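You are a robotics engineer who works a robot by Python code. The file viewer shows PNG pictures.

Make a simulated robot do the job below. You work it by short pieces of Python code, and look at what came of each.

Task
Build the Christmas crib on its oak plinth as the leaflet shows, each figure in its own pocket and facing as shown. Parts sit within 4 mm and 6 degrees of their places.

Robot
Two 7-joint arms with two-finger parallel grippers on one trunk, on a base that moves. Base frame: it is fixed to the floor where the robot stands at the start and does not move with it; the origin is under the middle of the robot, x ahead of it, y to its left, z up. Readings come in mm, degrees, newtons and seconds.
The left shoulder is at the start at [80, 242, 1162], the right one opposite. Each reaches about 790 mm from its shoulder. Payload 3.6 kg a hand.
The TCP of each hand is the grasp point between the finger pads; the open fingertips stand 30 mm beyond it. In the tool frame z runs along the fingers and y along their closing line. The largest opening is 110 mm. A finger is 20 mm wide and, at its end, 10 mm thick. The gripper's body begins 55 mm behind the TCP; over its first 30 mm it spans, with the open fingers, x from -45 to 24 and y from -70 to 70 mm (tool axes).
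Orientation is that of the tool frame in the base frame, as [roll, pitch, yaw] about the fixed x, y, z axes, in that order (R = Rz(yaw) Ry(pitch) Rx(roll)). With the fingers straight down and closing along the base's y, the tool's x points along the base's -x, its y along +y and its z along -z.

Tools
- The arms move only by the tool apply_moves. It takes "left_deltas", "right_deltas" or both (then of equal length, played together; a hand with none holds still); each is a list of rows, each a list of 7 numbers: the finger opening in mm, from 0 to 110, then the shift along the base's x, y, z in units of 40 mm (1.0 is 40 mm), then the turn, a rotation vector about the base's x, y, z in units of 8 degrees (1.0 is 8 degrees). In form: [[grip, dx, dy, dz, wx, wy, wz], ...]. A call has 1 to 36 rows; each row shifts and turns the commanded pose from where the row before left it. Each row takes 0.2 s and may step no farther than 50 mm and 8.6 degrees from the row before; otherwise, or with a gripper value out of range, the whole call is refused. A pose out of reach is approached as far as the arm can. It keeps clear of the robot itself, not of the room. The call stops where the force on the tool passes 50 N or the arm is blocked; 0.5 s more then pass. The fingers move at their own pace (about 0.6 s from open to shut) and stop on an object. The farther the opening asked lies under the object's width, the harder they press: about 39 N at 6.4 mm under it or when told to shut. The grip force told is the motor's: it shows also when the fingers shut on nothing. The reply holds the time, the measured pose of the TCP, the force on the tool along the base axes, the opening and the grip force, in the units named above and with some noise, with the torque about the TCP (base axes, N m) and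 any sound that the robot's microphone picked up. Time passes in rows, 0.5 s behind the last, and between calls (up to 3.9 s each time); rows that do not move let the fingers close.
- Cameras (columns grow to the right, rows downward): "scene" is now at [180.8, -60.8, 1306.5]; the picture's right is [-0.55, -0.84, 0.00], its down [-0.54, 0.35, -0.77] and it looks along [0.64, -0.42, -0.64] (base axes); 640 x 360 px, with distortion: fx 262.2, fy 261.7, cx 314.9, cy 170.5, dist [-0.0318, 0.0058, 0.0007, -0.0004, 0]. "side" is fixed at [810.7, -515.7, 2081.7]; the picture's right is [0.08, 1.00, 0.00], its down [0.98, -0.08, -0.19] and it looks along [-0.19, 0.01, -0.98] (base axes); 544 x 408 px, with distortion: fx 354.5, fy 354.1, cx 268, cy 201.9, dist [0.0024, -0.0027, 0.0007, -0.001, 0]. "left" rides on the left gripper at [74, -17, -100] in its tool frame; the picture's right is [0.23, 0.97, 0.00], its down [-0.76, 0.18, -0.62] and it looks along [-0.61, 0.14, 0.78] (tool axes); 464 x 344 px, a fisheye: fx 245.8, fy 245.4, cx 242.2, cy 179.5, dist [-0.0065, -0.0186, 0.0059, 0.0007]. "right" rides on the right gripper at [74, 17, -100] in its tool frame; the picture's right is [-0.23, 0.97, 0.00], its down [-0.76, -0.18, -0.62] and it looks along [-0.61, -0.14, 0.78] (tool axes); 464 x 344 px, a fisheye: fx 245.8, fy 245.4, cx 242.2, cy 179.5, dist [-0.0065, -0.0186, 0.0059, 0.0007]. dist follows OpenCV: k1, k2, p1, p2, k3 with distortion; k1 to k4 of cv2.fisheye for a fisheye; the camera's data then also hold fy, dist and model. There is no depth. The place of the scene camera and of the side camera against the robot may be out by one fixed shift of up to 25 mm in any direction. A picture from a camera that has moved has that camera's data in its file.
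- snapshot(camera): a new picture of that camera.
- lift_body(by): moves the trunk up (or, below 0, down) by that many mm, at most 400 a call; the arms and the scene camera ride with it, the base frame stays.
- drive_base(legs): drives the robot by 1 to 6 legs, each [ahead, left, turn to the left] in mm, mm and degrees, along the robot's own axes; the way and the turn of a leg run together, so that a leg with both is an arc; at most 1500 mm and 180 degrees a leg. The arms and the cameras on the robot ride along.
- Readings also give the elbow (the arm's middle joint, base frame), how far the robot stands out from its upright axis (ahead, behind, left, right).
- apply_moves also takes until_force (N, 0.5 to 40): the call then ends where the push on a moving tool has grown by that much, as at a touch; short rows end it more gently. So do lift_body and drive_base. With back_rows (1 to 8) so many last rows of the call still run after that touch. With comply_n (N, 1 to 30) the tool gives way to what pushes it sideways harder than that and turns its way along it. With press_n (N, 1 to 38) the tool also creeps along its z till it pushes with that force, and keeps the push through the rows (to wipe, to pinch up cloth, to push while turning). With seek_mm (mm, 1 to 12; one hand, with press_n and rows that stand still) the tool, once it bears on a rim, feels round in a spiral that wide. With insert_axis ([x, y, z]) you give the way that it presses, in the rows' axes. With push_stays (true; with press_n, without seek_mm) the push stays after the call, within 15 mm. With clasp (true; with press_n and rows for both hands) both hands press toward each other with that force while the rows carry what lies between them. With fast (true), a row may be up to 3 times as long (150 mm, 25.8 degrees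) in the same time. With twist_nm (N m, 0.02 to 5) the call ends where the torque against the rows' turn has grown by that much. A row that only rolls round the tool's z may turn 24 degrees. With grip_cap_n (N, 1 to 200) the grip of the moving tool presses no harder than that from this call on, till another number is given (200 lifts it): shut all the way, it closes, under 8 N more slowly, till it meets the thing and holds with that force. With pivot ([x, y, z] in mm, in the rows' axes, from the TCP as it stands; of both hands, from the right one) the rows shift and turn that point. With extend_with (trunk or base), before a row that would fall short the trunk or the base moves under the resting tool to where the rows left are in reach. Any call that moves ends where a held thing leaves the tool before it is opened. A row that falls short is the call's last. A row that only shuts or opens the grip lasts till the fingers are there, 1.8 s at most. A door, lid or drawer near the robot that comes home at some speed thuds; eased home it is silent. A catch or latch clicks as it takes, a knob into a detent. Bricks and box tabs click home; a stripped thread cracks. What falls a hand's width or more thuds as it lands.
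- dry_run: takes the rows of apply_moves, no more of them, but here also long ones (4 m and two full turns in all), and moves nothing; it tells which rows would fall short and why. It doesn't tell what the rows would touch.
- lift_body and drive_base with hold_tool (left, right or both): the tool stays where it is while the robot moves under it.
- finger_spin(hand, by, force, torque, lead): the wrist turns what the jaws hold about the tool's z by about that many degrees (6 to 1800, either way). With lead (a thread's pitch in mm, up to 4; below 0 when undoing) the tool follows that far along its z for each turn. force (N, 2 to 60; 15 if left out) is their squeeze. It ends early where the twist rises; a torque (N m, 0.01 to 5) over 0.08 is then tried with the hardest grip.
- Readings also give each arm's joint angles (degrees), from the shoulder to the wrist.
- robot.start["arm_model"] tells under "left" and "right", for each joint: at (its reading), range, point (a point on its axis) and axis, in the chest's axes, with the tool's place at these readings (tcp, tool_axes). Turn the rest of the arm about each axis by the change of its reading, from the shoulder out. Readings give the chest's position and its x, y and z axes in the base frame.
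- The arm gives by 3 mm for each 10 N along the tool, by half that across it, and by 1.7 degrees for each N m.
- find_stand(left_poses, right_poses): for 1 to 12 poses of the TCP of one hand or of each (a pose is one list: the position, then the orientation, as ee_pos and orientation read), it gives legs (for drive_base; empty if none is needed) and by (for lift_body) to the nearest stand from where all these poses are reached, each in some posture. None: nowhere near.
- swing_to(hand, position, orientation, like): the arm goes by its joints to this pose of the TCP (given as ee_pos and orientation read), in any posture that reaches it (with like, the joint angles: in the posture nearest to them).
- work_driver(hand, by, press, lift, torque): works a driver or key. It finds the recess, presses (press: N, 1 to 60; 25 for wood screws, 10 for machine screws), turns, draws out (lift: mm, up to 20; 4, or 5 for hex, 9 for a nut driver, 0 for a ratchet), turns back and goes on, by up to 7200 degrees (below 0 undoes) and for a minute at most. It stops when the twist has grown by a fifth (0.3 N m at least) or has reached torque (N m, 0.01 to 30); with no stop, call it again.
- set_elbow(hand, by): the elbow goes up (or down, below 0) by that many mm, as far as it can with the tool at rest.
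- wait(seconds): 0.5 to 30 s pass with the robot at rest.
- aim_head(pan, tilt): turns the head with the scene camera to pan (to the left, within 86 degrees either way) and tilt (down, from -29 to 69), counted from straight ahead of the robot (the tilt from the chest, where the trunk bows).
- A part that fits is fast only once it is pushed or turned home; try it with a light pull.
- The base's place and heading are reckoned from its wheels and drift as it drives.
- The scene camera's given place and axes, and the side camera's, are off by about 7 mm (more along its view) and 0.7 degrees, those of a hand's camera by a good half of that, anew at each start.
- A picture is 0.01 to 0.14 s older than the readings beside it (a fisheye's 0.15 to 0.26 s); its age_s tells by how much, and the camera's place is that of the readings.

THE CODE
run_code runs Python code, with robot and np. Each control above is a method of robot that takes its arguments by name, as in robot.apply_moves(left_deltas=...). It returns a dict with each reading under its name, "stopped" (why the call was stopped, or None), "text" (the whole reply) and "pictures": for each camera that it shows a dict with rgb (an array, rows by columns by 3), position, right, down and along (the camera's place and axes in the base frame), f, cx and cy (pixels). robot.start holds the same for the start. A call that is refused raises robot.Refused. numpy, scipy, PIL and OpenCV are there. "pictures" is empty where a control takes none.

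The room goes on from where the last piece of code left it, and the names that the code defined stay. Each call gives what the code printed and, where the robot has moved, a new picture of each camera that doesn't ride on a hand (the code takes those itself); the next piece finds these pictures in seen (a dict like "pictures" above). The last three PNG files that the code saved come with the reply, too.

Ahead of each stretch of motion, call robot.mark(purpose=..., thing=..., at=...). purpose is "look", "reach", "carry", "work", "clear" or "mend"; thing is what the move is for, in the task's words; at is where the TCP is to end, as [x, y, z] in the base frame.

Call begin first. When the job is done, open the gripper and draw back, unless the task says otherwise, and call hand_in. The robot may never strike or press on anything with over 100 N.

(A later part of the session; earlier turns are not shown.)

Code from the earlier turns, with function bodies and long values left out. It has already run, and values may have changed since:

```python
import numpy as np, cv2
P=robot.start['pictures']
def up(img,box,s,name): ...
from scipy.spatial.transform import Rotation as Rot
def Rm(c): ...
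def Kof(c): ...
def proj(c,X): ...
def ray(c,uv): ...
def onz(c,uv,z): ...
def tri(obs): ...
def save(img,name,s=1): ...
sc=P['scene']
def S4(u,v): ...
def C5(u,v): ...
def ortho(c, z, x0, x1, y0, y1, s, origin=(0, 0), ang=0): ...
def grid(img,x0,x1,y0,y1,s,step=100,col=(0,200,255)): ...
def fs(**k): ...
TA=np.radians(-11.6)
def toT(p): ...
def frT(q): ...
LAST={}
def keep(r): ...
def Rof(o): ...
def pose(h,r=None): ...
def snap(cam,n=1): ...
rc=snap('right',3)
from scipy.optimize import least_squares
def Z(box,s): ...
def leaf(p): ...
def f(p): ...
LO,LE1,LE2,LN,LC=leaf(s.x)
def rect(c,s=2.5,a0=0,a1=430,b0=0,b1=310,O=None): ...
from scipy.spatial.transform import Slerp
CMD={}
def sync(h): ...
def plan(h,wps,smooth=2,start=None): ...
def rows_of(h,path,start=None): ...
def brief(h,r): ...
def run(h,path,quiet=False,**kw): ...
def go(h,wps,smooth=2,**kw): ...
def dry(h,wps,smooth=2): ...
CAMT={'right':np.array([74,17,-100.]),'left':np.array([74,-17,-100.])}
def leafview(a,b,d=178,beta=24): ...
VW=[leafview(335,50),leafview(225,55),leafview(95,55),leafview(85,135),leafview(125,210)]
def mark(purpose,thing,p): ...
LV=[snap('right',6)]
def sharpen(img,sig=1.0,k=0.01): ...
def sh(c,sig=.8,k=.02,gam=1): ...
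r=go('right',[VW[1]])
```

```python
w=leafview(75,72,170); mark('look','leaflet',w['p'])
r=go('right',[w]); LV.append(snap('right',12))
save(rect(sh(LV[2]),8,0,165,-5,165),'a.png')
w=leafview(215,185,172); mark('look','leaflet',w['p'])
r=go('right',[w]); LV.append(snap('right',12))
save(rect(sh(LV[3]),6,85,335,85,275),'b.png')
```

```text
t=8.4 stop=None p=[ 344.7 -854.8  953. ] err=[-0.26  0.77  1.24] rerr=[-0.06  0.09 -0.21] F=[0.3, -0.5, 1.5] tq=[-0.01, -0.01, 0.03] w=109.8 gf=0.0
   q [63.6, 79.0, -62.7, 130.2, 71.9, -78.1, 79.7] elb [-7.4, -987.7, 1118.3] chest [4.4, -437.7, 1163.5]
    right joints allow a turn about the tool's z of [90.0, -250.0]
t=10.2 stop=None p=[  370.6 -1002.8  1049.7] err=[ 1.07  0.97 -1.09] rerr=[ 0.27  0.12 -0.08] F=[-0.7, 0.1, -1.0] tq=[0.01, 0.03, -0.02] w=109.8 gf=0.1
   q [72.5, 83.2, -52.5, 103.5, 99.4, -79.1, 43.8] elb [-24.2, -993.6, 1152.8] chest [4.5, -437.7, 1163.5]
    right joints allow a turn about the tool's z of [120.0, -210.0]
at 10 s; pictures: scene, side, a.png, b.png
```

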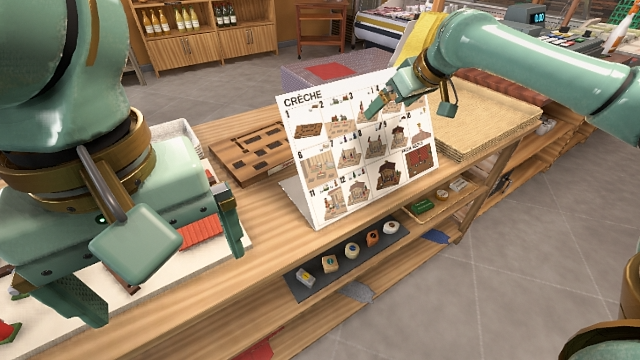

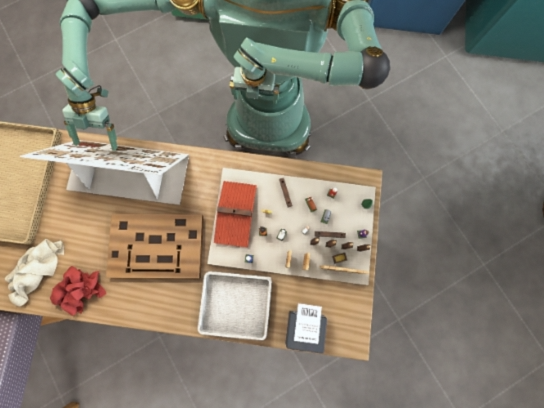

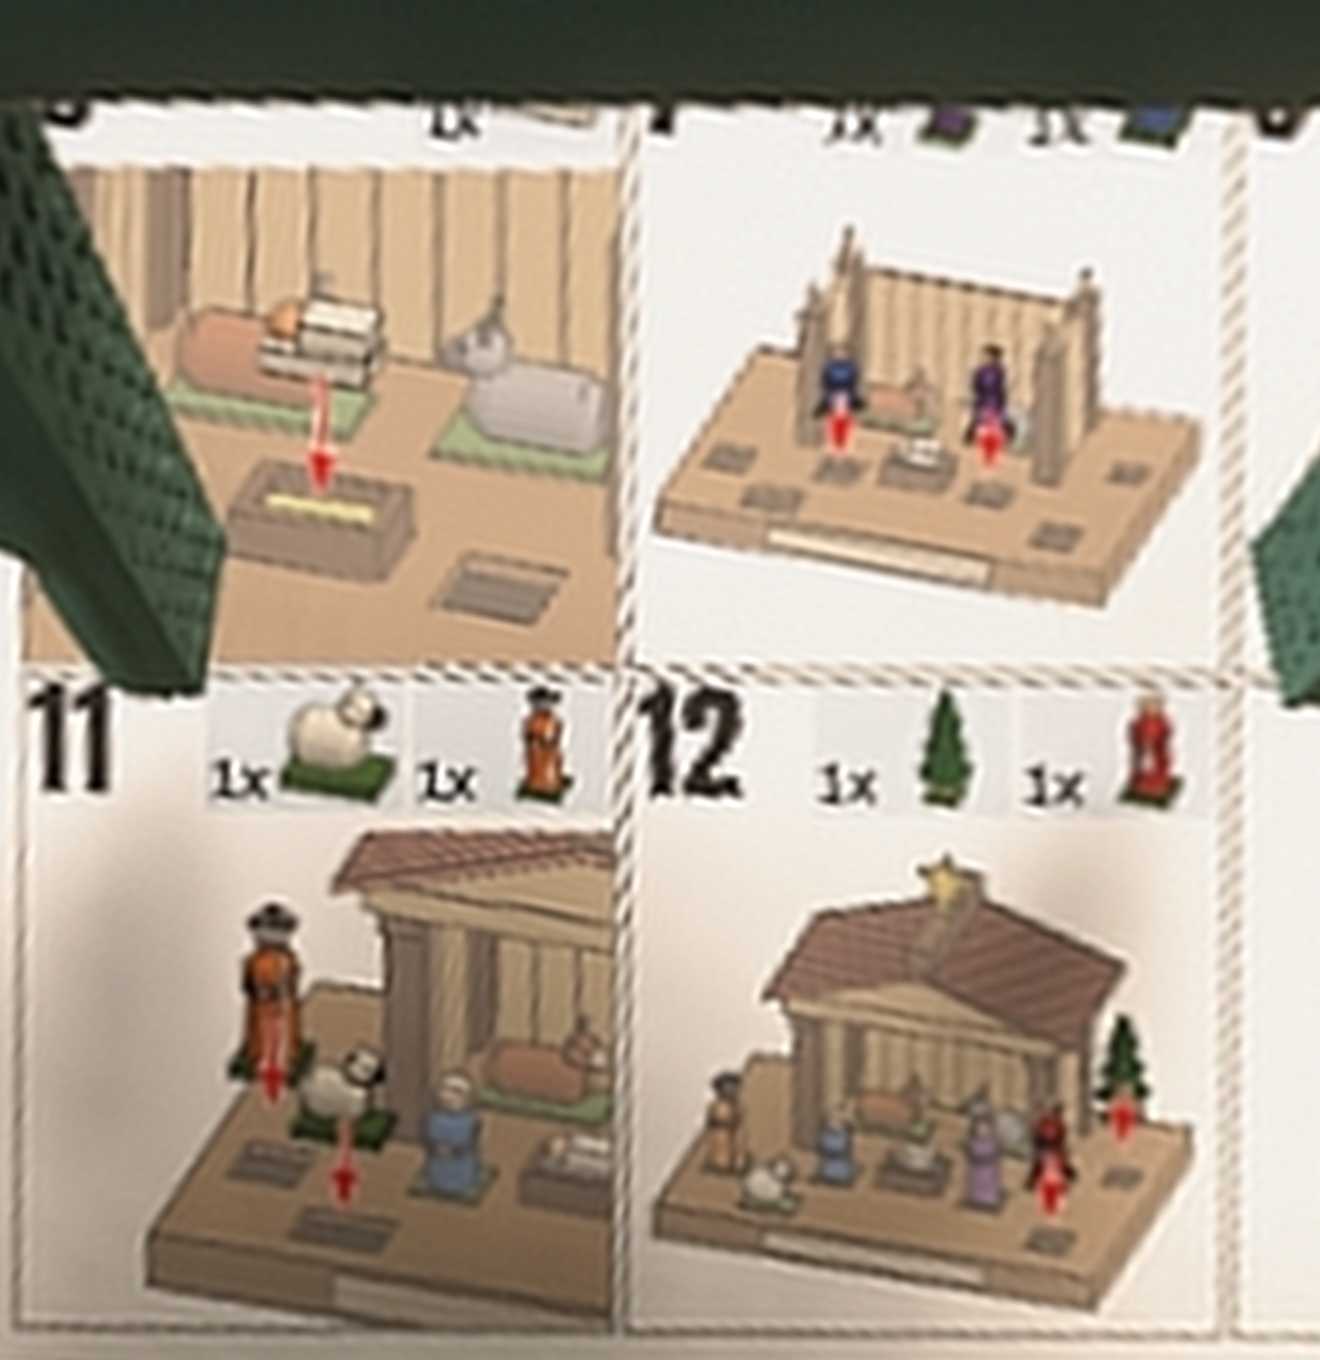

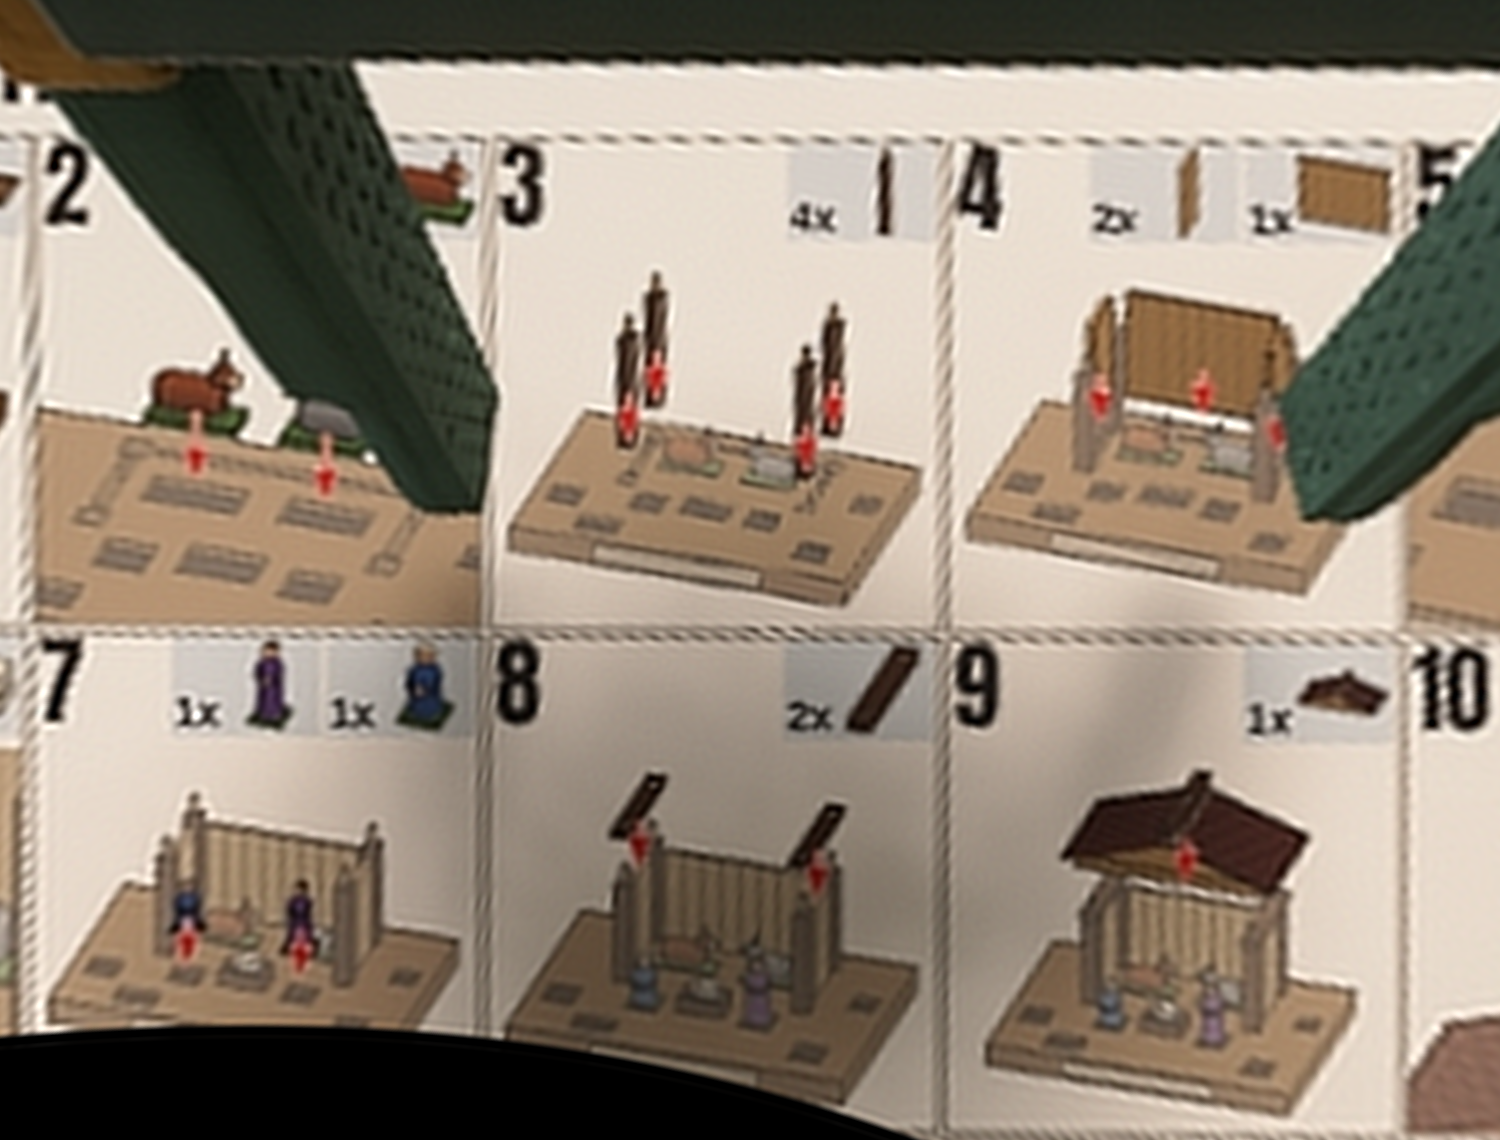

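```python
def camtool(c,h,r=None):
    p,R=pose(h,r); return R.T@(c['position']-p), Rm(c)@R
print(camtool(LV[3],'right')); print(camtool(P['right'],'right',robot.start)); print(camtool(P['left'],'left',robot.start))
for i in range(3):
    r=keep(robot.wait(seconds=.5)); c=snap('right'); print(r['t'],r['right_ee_pos'],r['right_orientation'],c['position'],camtool(c,'right')[0],r['left_ee_pos'],r['robot x, y, heading'])
print(CMD['right'][0])
AM=robot.start['arm_model']
def fk(h,q,cp,ca,full=False):
    m=AM[h]; R=np.eye(3); t=np.zeros(3); pts=[];axs=[]
    for i in range(7):
        a=np.array(m['axis'][i]);a/=np.linalg.norm(a); p=np.array(m['point'][i])
        pts.append(R@p+t); axs.append(R@a)
        Ri=Rot.from_rotvec(a*np.radians(q[i]-m['at'][i])).as_matrix()
        t=R@(p-Ri@p)+t; R=R@Ri
    C=np.array(ca).T; tcp=C@(R@np.array(m['tcp'])+t)+cp; Rt=C@R@np.array(m['tool_axes']).T
    if full: return tcp,Rt,np.array(pts)@C.T+cp,np.array(axs)@C.T
    return tcp,Rt
t_,R_,pts,_=fk('right',LAST['right_joint angles'],np.array(LAST['chest position']),LAST['chest axes'],True)
print(t_,pts[3],LAST['right_elbow'],np.degrees(Rot.from_matrix(R_@pose('right')[1].T).as_rotvec()))
for nm,c,uvp in [('right leg foot L',P['right'],(803/2.5,120/2.5)),('left cam',P['left'],(555/2.5,146/2.5)),('rc left leg',rc,(1026/2.5,103/2.5)),('rc right leg',rc,(274/2.5,237/2.5))]:
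    print(nm,toT(onz(c,[uvp],0)[0]))
for z in (100,150,200):
    print(z,toT(onz(rc,[(750/2.5,118/2.5)],z)[0]),toT(onz(P['right'],[(560/2.5,118/2.5)],z)[0]),toT(onz(sc,[(220+560/3,180+362/3)],z)[0]))
print('edge',toT(onz(rc,[(750/2.5,247/2.5)],830)[0]),toT(onz(P['right'],[(560/2.5,213/2.5)],830)[0]))
```

```text
(array([  74.72,   16.8 , -101.54]), array([[-0.23,  0.97,  0.  ],
       [-0.76, -0.18, -0.62],
       [-0.61, -0.14,  0.78]]))
(array([  73.92,   17.12, -100.46]), array([[-0.23,  0.97, -0.  ],
       [-0.76, -0.18, -0.62],
       [-0.6 , -0.14,  0.78]]))
(array([ 73.53, -17.57, -99.6 ]), array([[ 0.23,  0.97, -0.  ],
       [-0.76,  0.18, -0.62],
       [-0.61,  0.14,  0.78]]))
10.7 [370.5, -1002.6, 1049.3] [179.8, 36.0, 167.9] [ 256.4 -961.2 1087.6] [  74.77   16.92 -101.6 ] [285.5, -497.4, 1097.4] [-59.8, -425.2, -11.1]
11.2 [370.5, -1002.5, 1049.3] [179.8, 36.0, 167.9] [ 256.4 -961.2 1087.6] [  74.75   16.82 -101.59] [285.5, -497.4, 1097.4] [-59.8, -425.2, -11.1]
11.7 [370.5, -1002.5, 1049.3] [179.8, 36.0, 167.9] [ 256.4 -961.2 1087.6] [  74.75   16.82 -101.59] [285.6, -497.4, 1097.4] [-59.8, -425.2, -11.1]
[  369.53 -1003.77  1050.79]
[  371.11 -1002.44  1049.14] [ -22.89 -991.45 1148.81] [-24.2, -993.6, 1152.8] [-0.04 -0.14  0.1 ]
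right leg foot L [ 30.23 -10.77   0.  ]
left cam [26.82 11.07  0.  ]
rc left leg [31.38 -0.65  0.  ]
rc right leg [   20.59 -1667.31     0.  ]
100 [  20.59 -664.21  100.  ] [  23.04 -468.39  100.  ] [  38.02 -625.52  100.  ]
150 [  12.08 -673.99  150.  ] [  16.58 -464.61  150.  ] [  24.41 -601.59  150.  ]
200 [   3.57 -683.77  200.  ] [  10.13 -460.84  200.  ] [  10.79 -577.67  200.  ]
edge [ -22.08 -818.22  830.  ] [ -12.27 -416.31  830.  ]
at 12 s; pictures: scene, side
```

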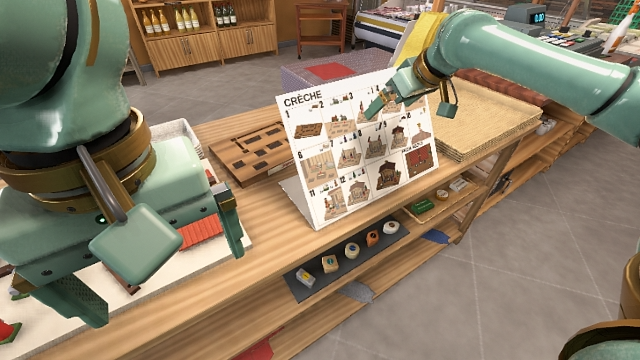

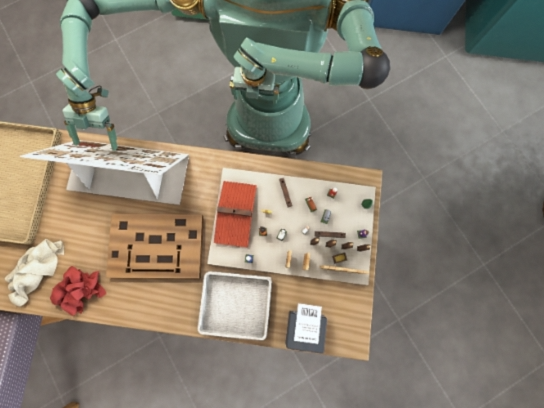

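```python
def Rdown(yaw,tilt=0):
    # yaw: direction (deg, base frame) in which the camera looks (= tool -x); tilt>0 leans the fingers toward that direction
    return Rot.from_euler('xyz',[180,tilt,yaw+180],degrees=True).as_matrix()
print(Rdown(0),Rdown(0,20))
def arc_leg(target_xy,heading):
    x,y,h=LAST['robot x, y, heading']; dth=np.radians(heading-h); hh=np.radians(h)
    d=np.array(target_xy)-[x,y]; c,s=np.cos(hh+dth/2),np.sin(hh+dth/2)
    k=1 if abs(dth)<1e-4 else (dth/2)/np.sin(dth/2)
    return [float((c*d[0]+s*d[1])*k),float((-s*d[0]+c*d[1])*k),float(np.degrees(dth))]
rest=frT([-130,-895,1085])
mark('clear','leaflet',rest)
r=go('right',[dict(p=rest,R=Rdown(-11))])
lc0=snap('left',4); print(camtool(lc0,'left')[0],lc0['position'])
leg=arc_leg(frT([-292,-606]),-53.6); print(leg)
mark('reach','ox',frT([-35,-842,1097]))
r=keep(robot.drive_base(legs=[leg])); print(r['text']); print(toT(r['robot x, y, heading'][:2]))
sync('left'); sync('right')
save(lc0['rgb'],'a.png',2.5)
lc1=snap('left',4); save(lc1['rgb'],'b.png',2.5)
```

```text
[[-1.  0.  0.]
 [ 0.  1.  0.]
 [ 0.  0. -1.]] [[-0.94  0.    0.34]
 [ 0.    1.    0.  ]
 [-0.34  0.   -0.94]]
t=13.7 stop=None p=[ 169.6 -924.  1084.5] err=[ 1.91 -1.42 -0.5 ] rerr=[-0.08  0.12  0.  ] F=[-0.5, -1.4, 0.7] tq=[0.02, -0.04, -0.01] w=109.8 gf=0.0
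   q [73.7, 99.5, -42.7, 124.2, 155.1, -133.3, 77.6] elb [-102.7, -980.2, 1189.2] chest [5.1, -437.8, 1163.6]
    right joints allow a turn about the tool's z of [150.0, -260.0]
[  73.2   -16.77 -100.23] [ 210.4 -499.7 1197.9]
[209.12052823182046, -87.64632503656637, -42.5]
t: 16.9
left_ee_pos: [267.9, -891.6, 1097.1]
left_orientation: [180.0, -0.1, 125.6]
left_force: [-0.1, -0.3, 0.3]
left_torque: [0.01, -0.01, -0.01]
left_grip_width: 109.9
left_grasp_force: 0.1
left_joint angles: [128.2, 13.3, -92.6, 112.0, 148.4, -100.8, 127.6]
left_elbow: [507.2, -727.4, 1304.6]
right_ee_pos: [-109.0, -1123.9, 1085.6]
right_orientation: [180.0, -0.3, 125.9]
right_force: [-0.4, 0.1, -0.3]
right_torque: [0.01, -0.01, 0.0]
right_grip_width: 109.8
right_grasp_force: 0.0
right_joint angles: [73.7, 99.6, -42.8, 124.2, 155.2, -133.2, 77.4]
right_elbow: [-343.5, -974.8, 1191.7]
trunk travel left (down, up): [-276.0, 487.0]
robot x, y, heading: [66.2, -607.0, -54.3]
stands out: [429.0, 320.0, 340.0, 621.0]
chest position: [103.1, -657.3, 1161.7]
chest axes: [[0.5745, -0.8006, -0.1706], [0.8125, 0.5829, 0.0004], [0.0991, -0.1388, 0.9853]]
head pan, tilt: [-33.3, 40.0]
[-292.87 -606.27]
at 17 s; pictures: scene, side, a.png, b.png
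```

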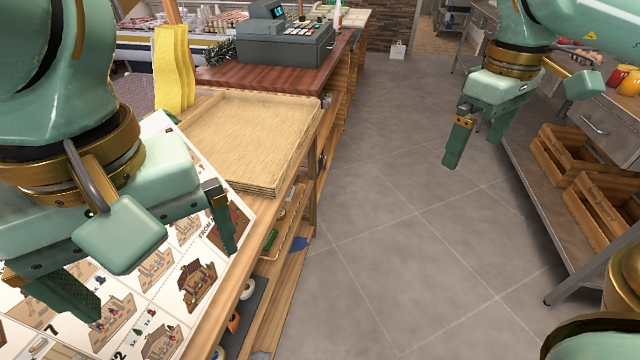

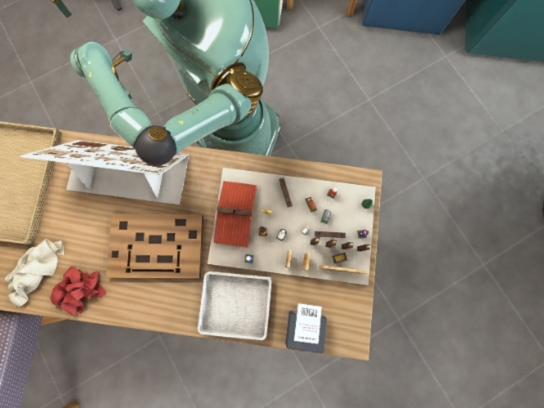

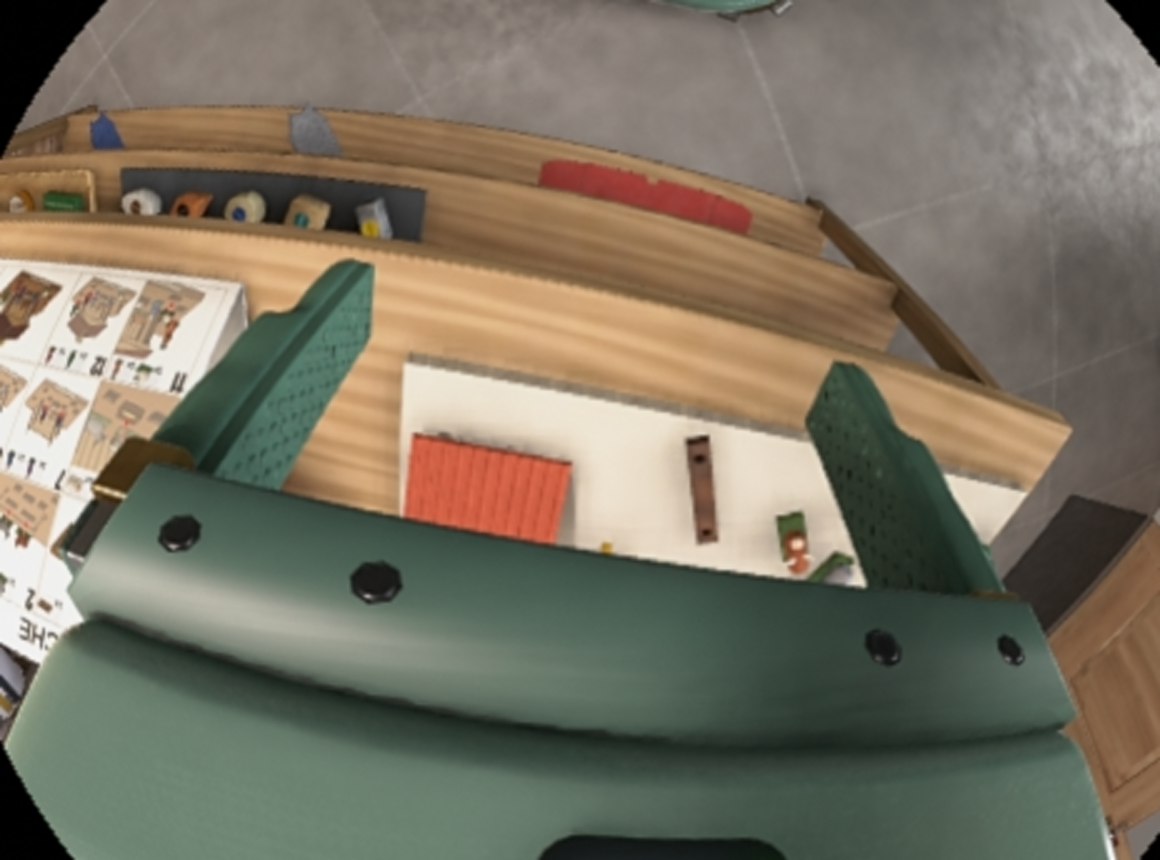

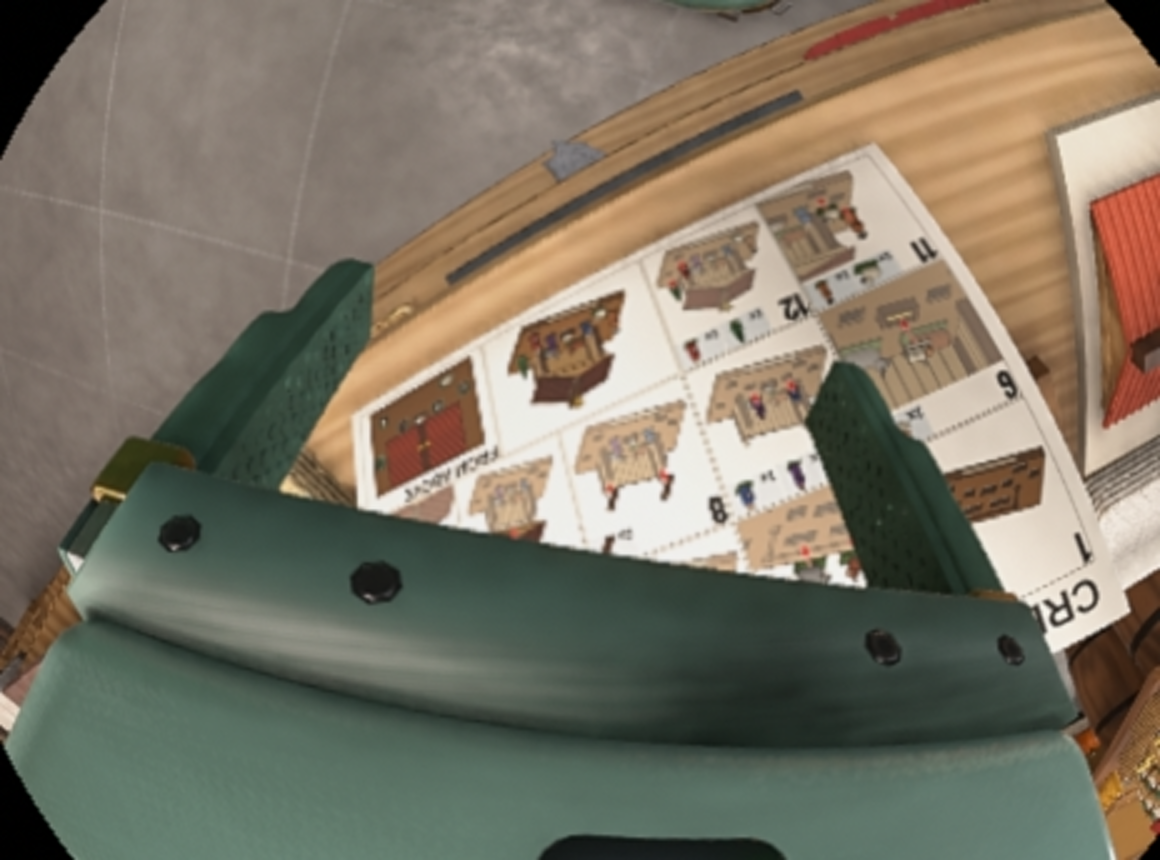

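```python
z25=Z((0,0),2.5)
uv=np.array([z25(876,143),z25(354,415),z25(1131,613)])
def f(p):
    C=leaf(np.r_[p,420,297])[4]
    return np.r_[(proj(lc1,C[[0,1,3]])-uv).ravel(),(p[4]-np.radians(30))*100]
s=least_squares(f,[361,-777,830,TA,.52]); print(s.x,np.degrees(s.x[3:5]),s.fun)
LO,LE1,LE2,LN,LC=leaf(np.r_[s.x,420,297]); print(LC,[toT(c) for c in LC])
def d_leaf(X):
    X=np.atleast_2d(X)-LO; a=np.clip(X@LE1,0,420); b=np.clip(X@LE2,0,297)
    return np.linalg.norm(X-a[:,None]*LE1-b[:,None]*LE2,axis=1)
def boxpts(x,y,z,st=10):
    g=[np.linspace(a,b,max(2,int(abs(b-a)/st)+1)) for a,b in(x,y,z)]
    G=np.array(np.meshgrid(*g,indexing='ij')); 
    m=np.zeros(G.shape[1:],bool); m[0]=m[-1]=True; m[:,0]=m[:,-1]=True; m[:,:,0]=m[:,:,-1]=True
    return G[:,m].T
def handpts(g,st=10):
    f=[boxpts((-10,10),(s*g/2,s*(g/2+10)),(5,30),min(st,5)) for s in(-1,1)]+[boxpts((-11,11),(s*g/2,s*(g/2+16)),(-55,5),min(st,5)) for s in(-1,1)]
    return np.vstack(f+[boxpts((-45,24),(-70,70),(-85,-55),st),boxpts((-45,35),(-70,70),(-125,-85),st),boxpts((55,100),(-40,8),(-130,-82),st),boxpts((-45,45),(-45,45),(-230,-125),st)])
def leafclear(path):
    return min(d_leaf(p+handpts(g)@R.T).min() for p,R,g in path)
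def shoulder(h='left'):
    return np.array(LAST['chest position'])+np.array(LAST['chest axes']).T@np.array(AM[h]['point'][1])
def armclear():
    _,_,pts,_=fk('left',LAST['left_joint angles'],np.array(LAST['chest position']),LAST['chest axes'],True)
    t=np.linspace(0,1,30)[:,None]
    return d_leaf(pts[1]+(pts[3]-pts[1])*t).min(),d_leaf(pts[3]+(pts[5]-pts[3])*t).min()
print(shoulder(),toT(shoulder()),armclear())
W1=[dict(p=[370,-860,1165],R=Rdown(-45)),dict(p=[560,-790,1170],R=Rdown(-45)),dict(p=[680,-770,1080],R=Rdown(-45))]
print(leafclear(plan('left',W1)))
dry('left',W1)
```

```text
[ 359.71 -750.63  831.98   -0.2     0.52] [-11.63  30.06] [ 0.77  0.84 -1.39  0.85 -0.03 -1.18  0.1 ]
[[  359.71  -750.63   831.98]
 [  275.04 -1162.01   831.98]
 [  420.74 -1191.99  1089.05]
 [  505.41  -780.62  1089.05]] [array([  23.52, -687.95,  831.98]), array([   23.3 , -1107.95,   831.98]), array([  172.06, -1108.03,  1089.05]), array([ 172.28, -688.03, 1089.05])]
[ 310.88 -531.78 1158.59] [ -68.32 -483.39 1158.59] (np.float64(211.32631774285767), np.float64(217.99472535382887))
45.81858395684306
15 rows every row is in reach
at 17 s; pictures: scene, side
```

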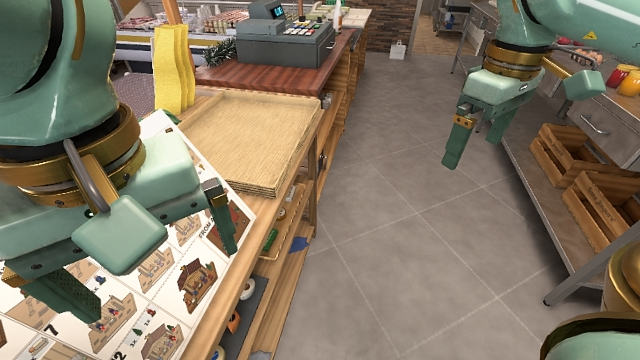

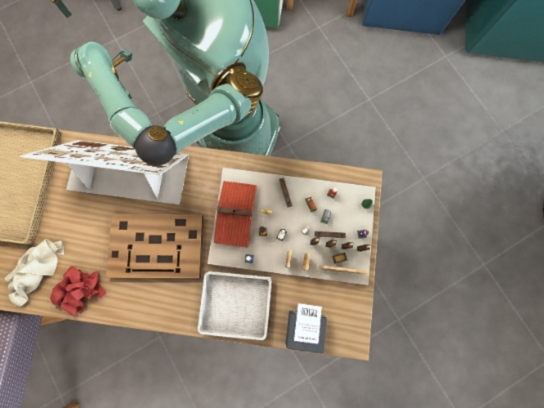

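```python
W1=[dict(p=[370,-860,1168],R=Rdown(-42)),dict(p=[560,-845,1172],R=Rdown(-18)),dict(p=[655,-845,1080],R=Rdown(-5))]
print(leafclear(plan('left',W1))); dry('left',W1)
VIEWS=[]
def view(tag,n=8):
    c=snap('left',n); c['tag']=tag; c['tcp']=pose('left'); c['cmd']=list(CMD['left']); c['w']=LAST['left_grip_width']; c['q']=LAST['left_joint angles']; c['base']=list(LAST['robot x, y, heading'])
    VIEWS.append(c); print('view',len(VIEWS)-1,tag,'cam in tool',camtool(c,'left')[0]); return c
mark('look','plinth',W1[-1]['p'])
r=go('left',W1); print(armclear())
c=view('plinth survey'); save(sh(c)['rgb'],'a.png',3)
```

```text
50.99634687939702
14 rows every row is in reach
t=20.5 stop=None p=[ 655.  -845.8 1080.7] err=[ 0.  -0.8  0.7] rerr=[ 0.19 -0.12 -0.1 ] F=[-0.3, -0.2, -0.2] tq=[-0.05, 0.01, -0.02] w=109.9 gf=0.0
   q [125.6, 51.3, -108.4, 86.2, 143.4, -114.5, 119.9] elb [610.8, -557.1, 1245.9] chest [103.3, -656.4, 1162.6]
    left joints allow a turn about the tool's z of [330.0, -70.0]
(np.float64(262.53021491824074), np.float64(220.51470374336554))
view 0 plinth survey cam in tool [ 74.01 -17.82 -98.79]
at 21 s; pictures: scene, side, a.png
```

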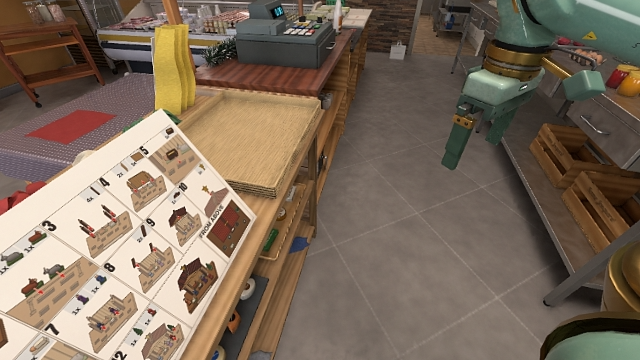

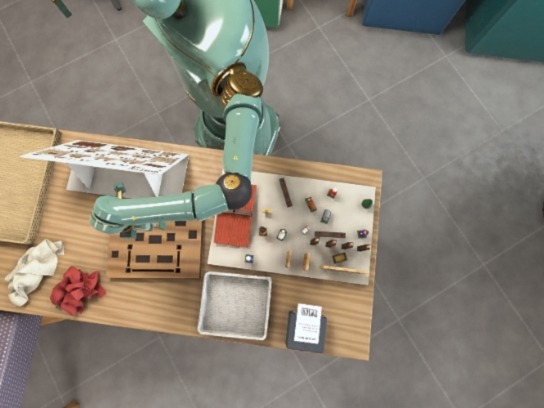

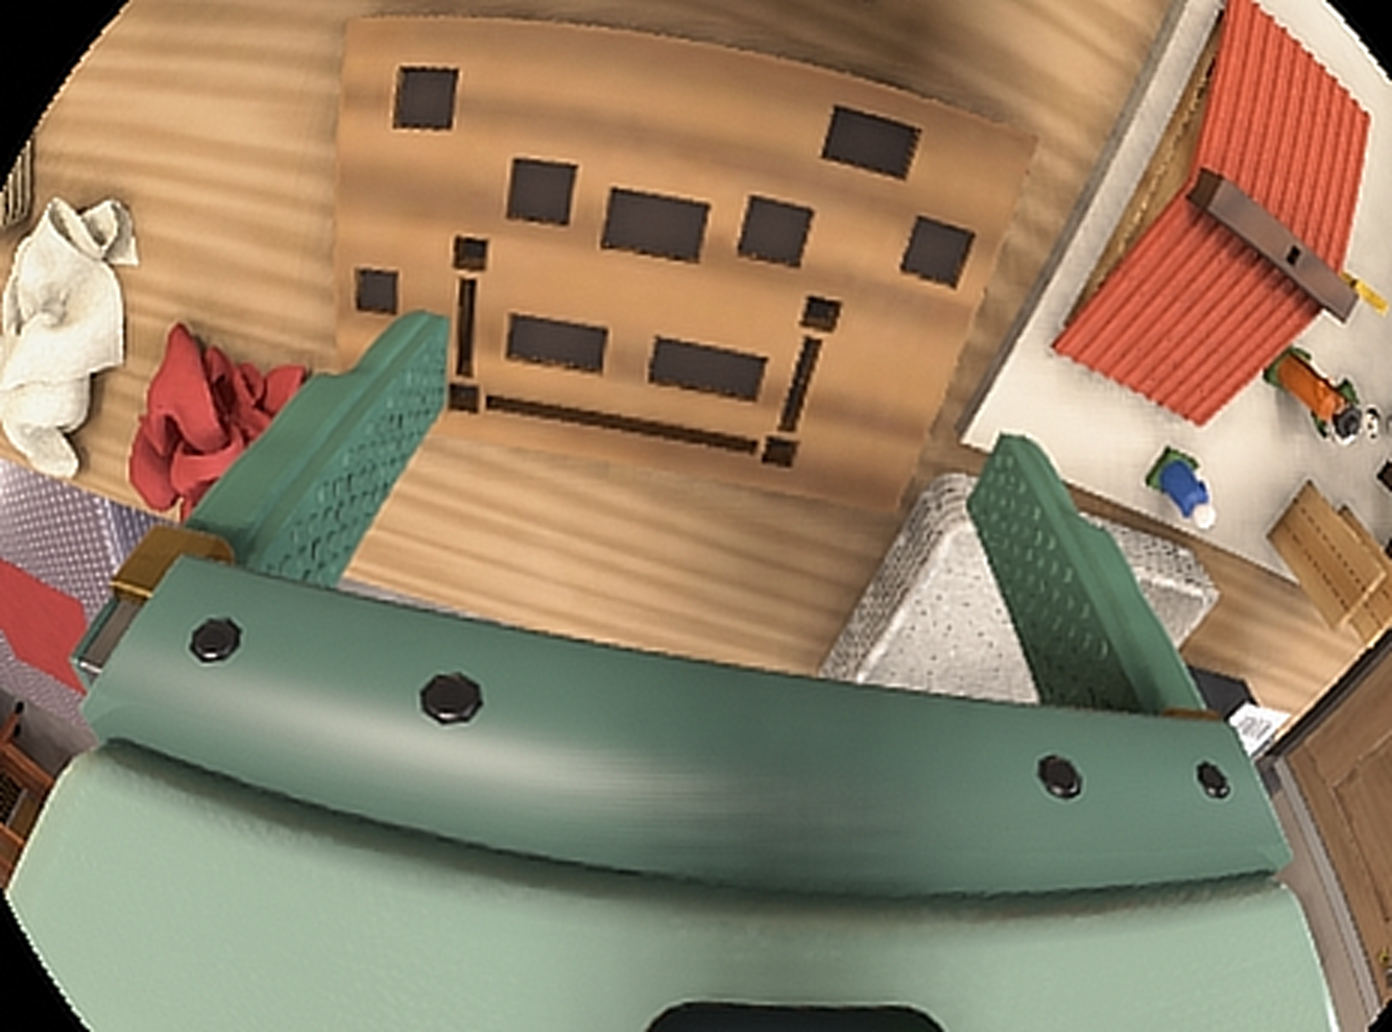

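```python
CAL=np.zeros(6)
_r=np.array([0.2265,0.974,0.]); 
# nominal camera axes in the tool frame (left)
_al=np.array([-74,17,100.]); _al/=np.linalg.norm(_al); _r=np.array([17,74,0.]); _r/=np.linalg.norm(_r); _d=np.cross(_al,_r)
RCT=np.array([_r,_d,_al]); print(RCT, np.mean([camtool(c,'left',robot.start)[1] for c in [P['left']]],0))
def toolof(c):
    M=Rm(c); U,_,Vt=np.linalg.svd(M.T@RCT); R=U@Vt
    return c['position']-R@CAMT['left'],R
def cor(c,cal=None,dp=None):
    cal=CAL if cal is None else cal
    p,R=toolof(c)
    if dp is None: dp=c.get('dp')
    if dp is not None: p=p+dp[:3]; R=Rot.from_rotvec(np.radians(dp[3:6])).as_matrix()@R
    M=RCT@Rot.from_rotvec(np.radians(cal[3:6])).as_matrix().T@R.T
    d=dict(c); d['position']=p+R@(CAMT['left']+cal[:3]); d['right'],d['down'],d['along']=M
    return d
c=VIEWS[0]; print(toolof(c)[0],c['tcp'][0],c['cmd'][0])
im=ortho(sh(c),855,-130,130,-175,175,4,origin=(690,-875),ang=-4.7)
save(grid(im,-130,130,-175,175,4,50),'a.png')
```

```text
[[ 0.22  0.97  0.  ]
 [-0.78  0.18 -0.6 ]
 [-0.59  0.14  0.8 ]] [[ 0.23  0.97 -0.  ]
 [-0.76  0.18 -0.62]
 [-0.61  0.14  0.78]]
[ 657.3  -846.03 1081.4 ] [ 655.  -845.8 1080.7] [ 655. -845. 1080.]
at 21 s; pictures: a.png
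```

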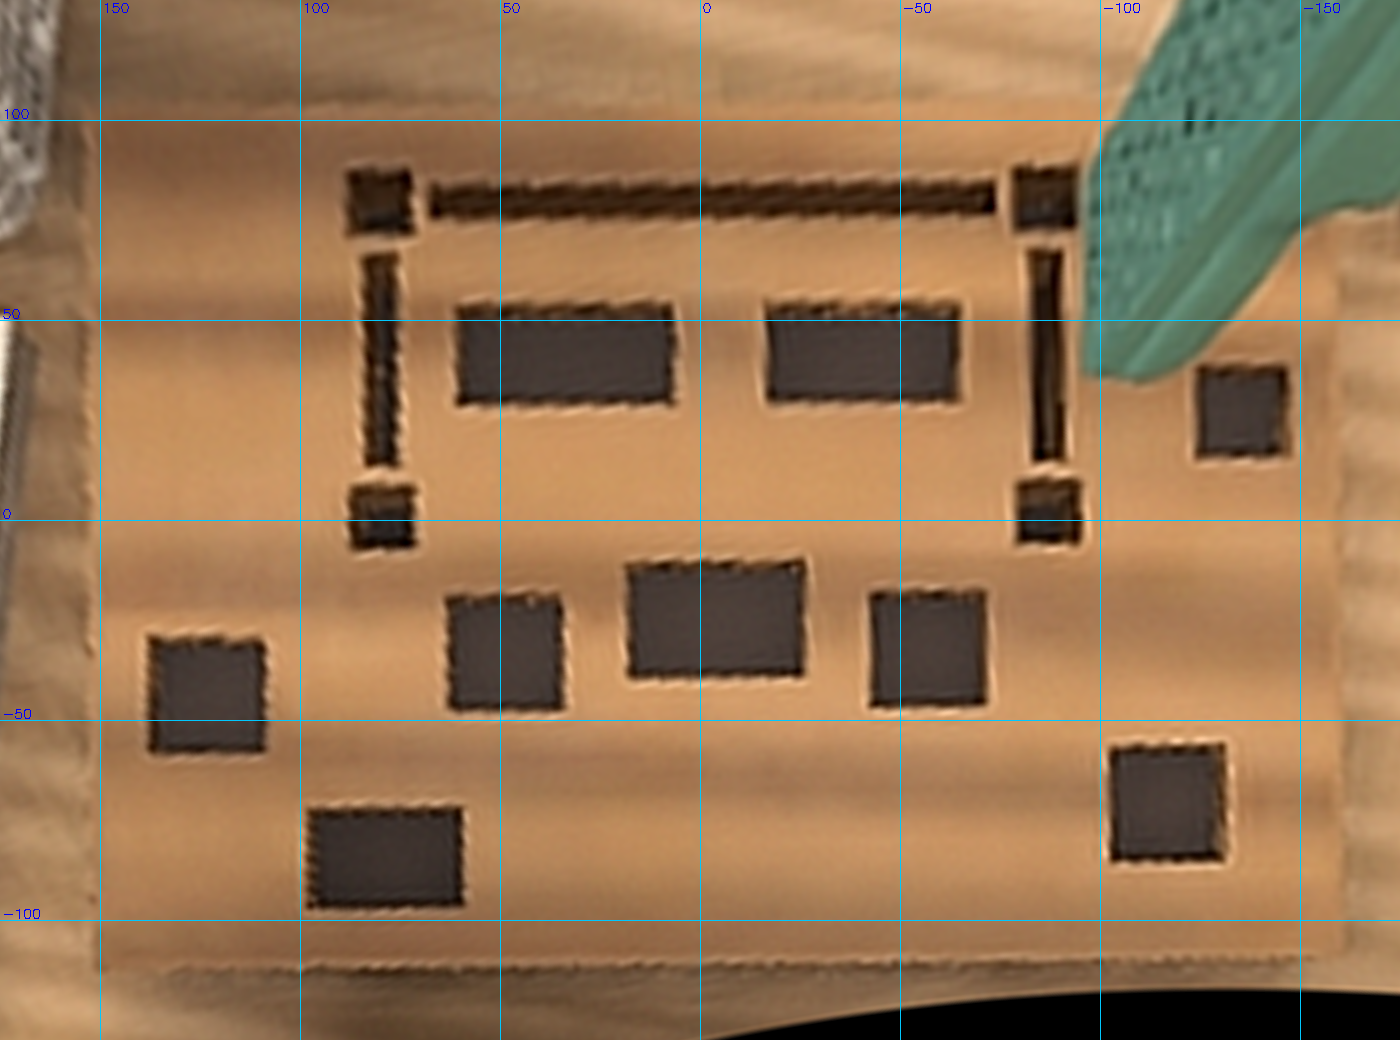

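```python
Ms=[camtool(P['left'],'left',robot.start)[1],Rm(VIEWS[0])@VIEWS[0]['tcp'][1],Rm(lc1)@Rof([180.0,-0.1,125.6])]
U,_,Vt=np.linalg.svd(np.mean(Ms,0)); RCT=U@Vt; np.set_printoptions(precision=3); print(RCT); np.set_printoptions(precision=2)
print(toolof(VIEWS[0])[0],VIEWS[0]['tcp'][0],VIEWS[0]['cmd'][0])
W=[dict(p=[700,-700,1065],R=Rdown(-50)),dict(p=[695,-640,1050],R=Rdown(-75))]
print(leafclear(plan('left',W))); dry('left',W+[dict(p=[620,-380,1020],R=Rdown(-140)),dict(p=[585,-325,950],R=Rdown(-160)),dict(p=[585,-325,880])])
mark('reach','ox',[585,-325,880])
r=go('left',W); print(armclear())
c=view('way to ox 1'); save(sh(c)['rgb'],'a.png',3); print(toolof(c)[0],c['tcp'][0],c['cmd'][0])
```

```text
[[ 0.227  0.974 -0.001]
 [-0.762  0.177 -0.623]
 [-0.607  0.142  0.782]]
[ 655.05 -846.66 1079.58] [ 655.  -845.8 1080.7] [ 655. -845. 1080.]
90.27122647667456
24 rows every row is in reach
t=23.1 stop=None p=[ 694.8 -639.7 1052.8] err=[-0.2  0.3  2.8] rerr=[ 0.08 -0.29 -0.  ] F=[0.5, -0.4, 0.8] tq=[0.0, -0.01, -0.03] w=109.9 gf=0.0
   q [121.3, 88.2, -96.7, 106.8, 142.4, -131.0, 46.1] elb [585.2, -379.7, 1168.8] chest [103.3, -656.2, 1162.6]
    left joints allow a turn about the tool's z of [210.0, -120.0]
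(np.float64(317.9233062379811), np.float64(280.528859935896))
view 1 way to ox 1 cam in tool [  74.44  -16.49 -100.39]
[ 695.   -639.13 1053.11] [ 694.8 -639.7 1052.8] [ 695. -640. 1050.]
at 23 s; pictures: scene, side, a.png
```

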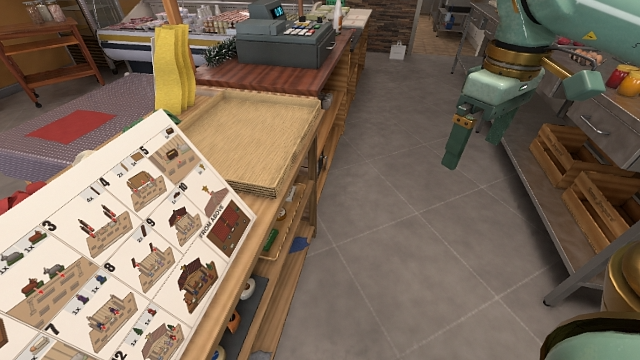

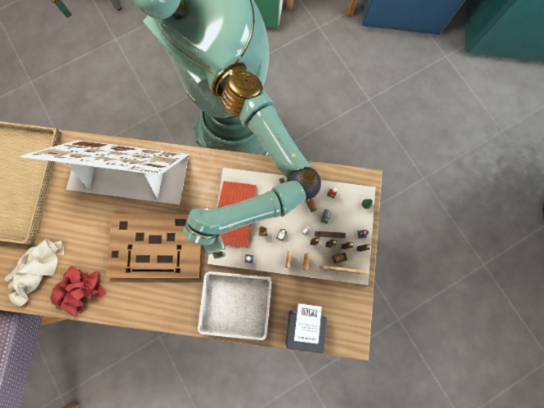

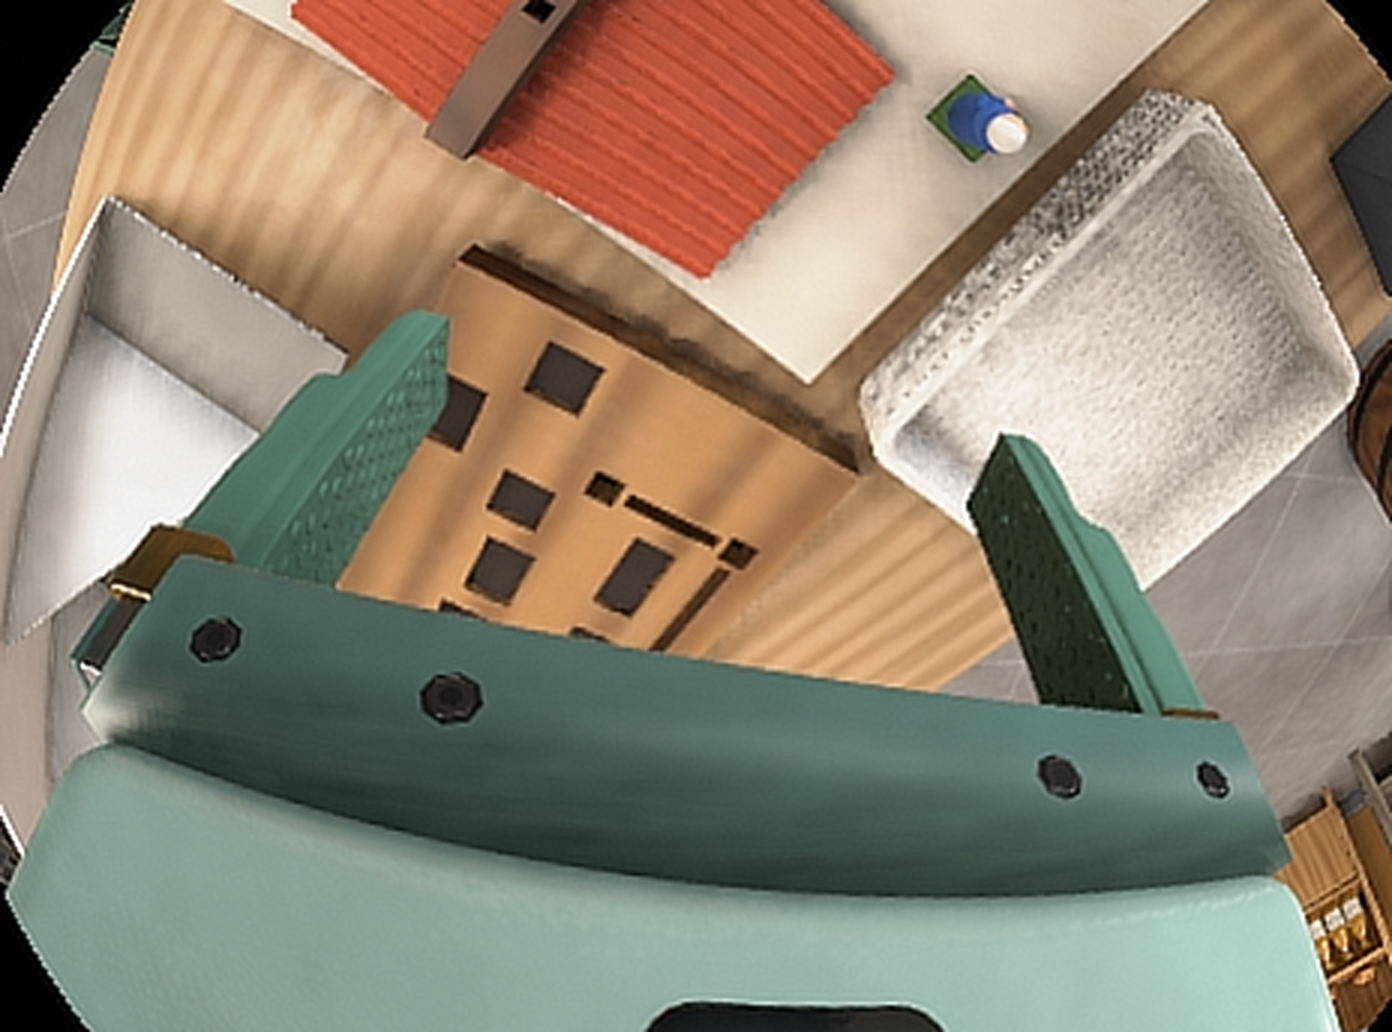

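```python
W=[dict(p=[690,-450,1035],R=Rdown(-115)),dict(p=[680,-370,1025],R=Rdown(-140))]
r=go('left',W); print(armclear())
c=view('way to ox 2'); save(sh(c)['rgb'],'a.png',3); print(toolof(c)[0],c['tcp'][0],c['cmd'][0])
```

```text
t=25.8 stop=None p=[ 680.6 -367.5 1025.9] err=[0.6 2.5 0.9] rerr=[-0.12  0.29  0.1 ] F=[-0.2, -0.1, 0.1] tq=[0.03, 0.01, -0.02] w=109.9 gf=0.1
   q [110.2, 127.0, -82.6, 106.1, 139.7, -136.5, -55.7] elb [431.7, -245.4, 1131.8] chest [103.0, -656.0, 1161.7]
    left joints allow a turn about the tool's z of [130.0, -290.0]
(np.float64(318.84632817456315), np.float64(465.8486020389201))
view 2 way to ox 2 cam in tool [ 73.27 -17.   -98.56]
[ 680.22 -367.87 1024.31] [ 680.6 -367.5 1025.9] [ 680. -370. 1025.]
at 26 s; pictures: scene, side, a.png
```

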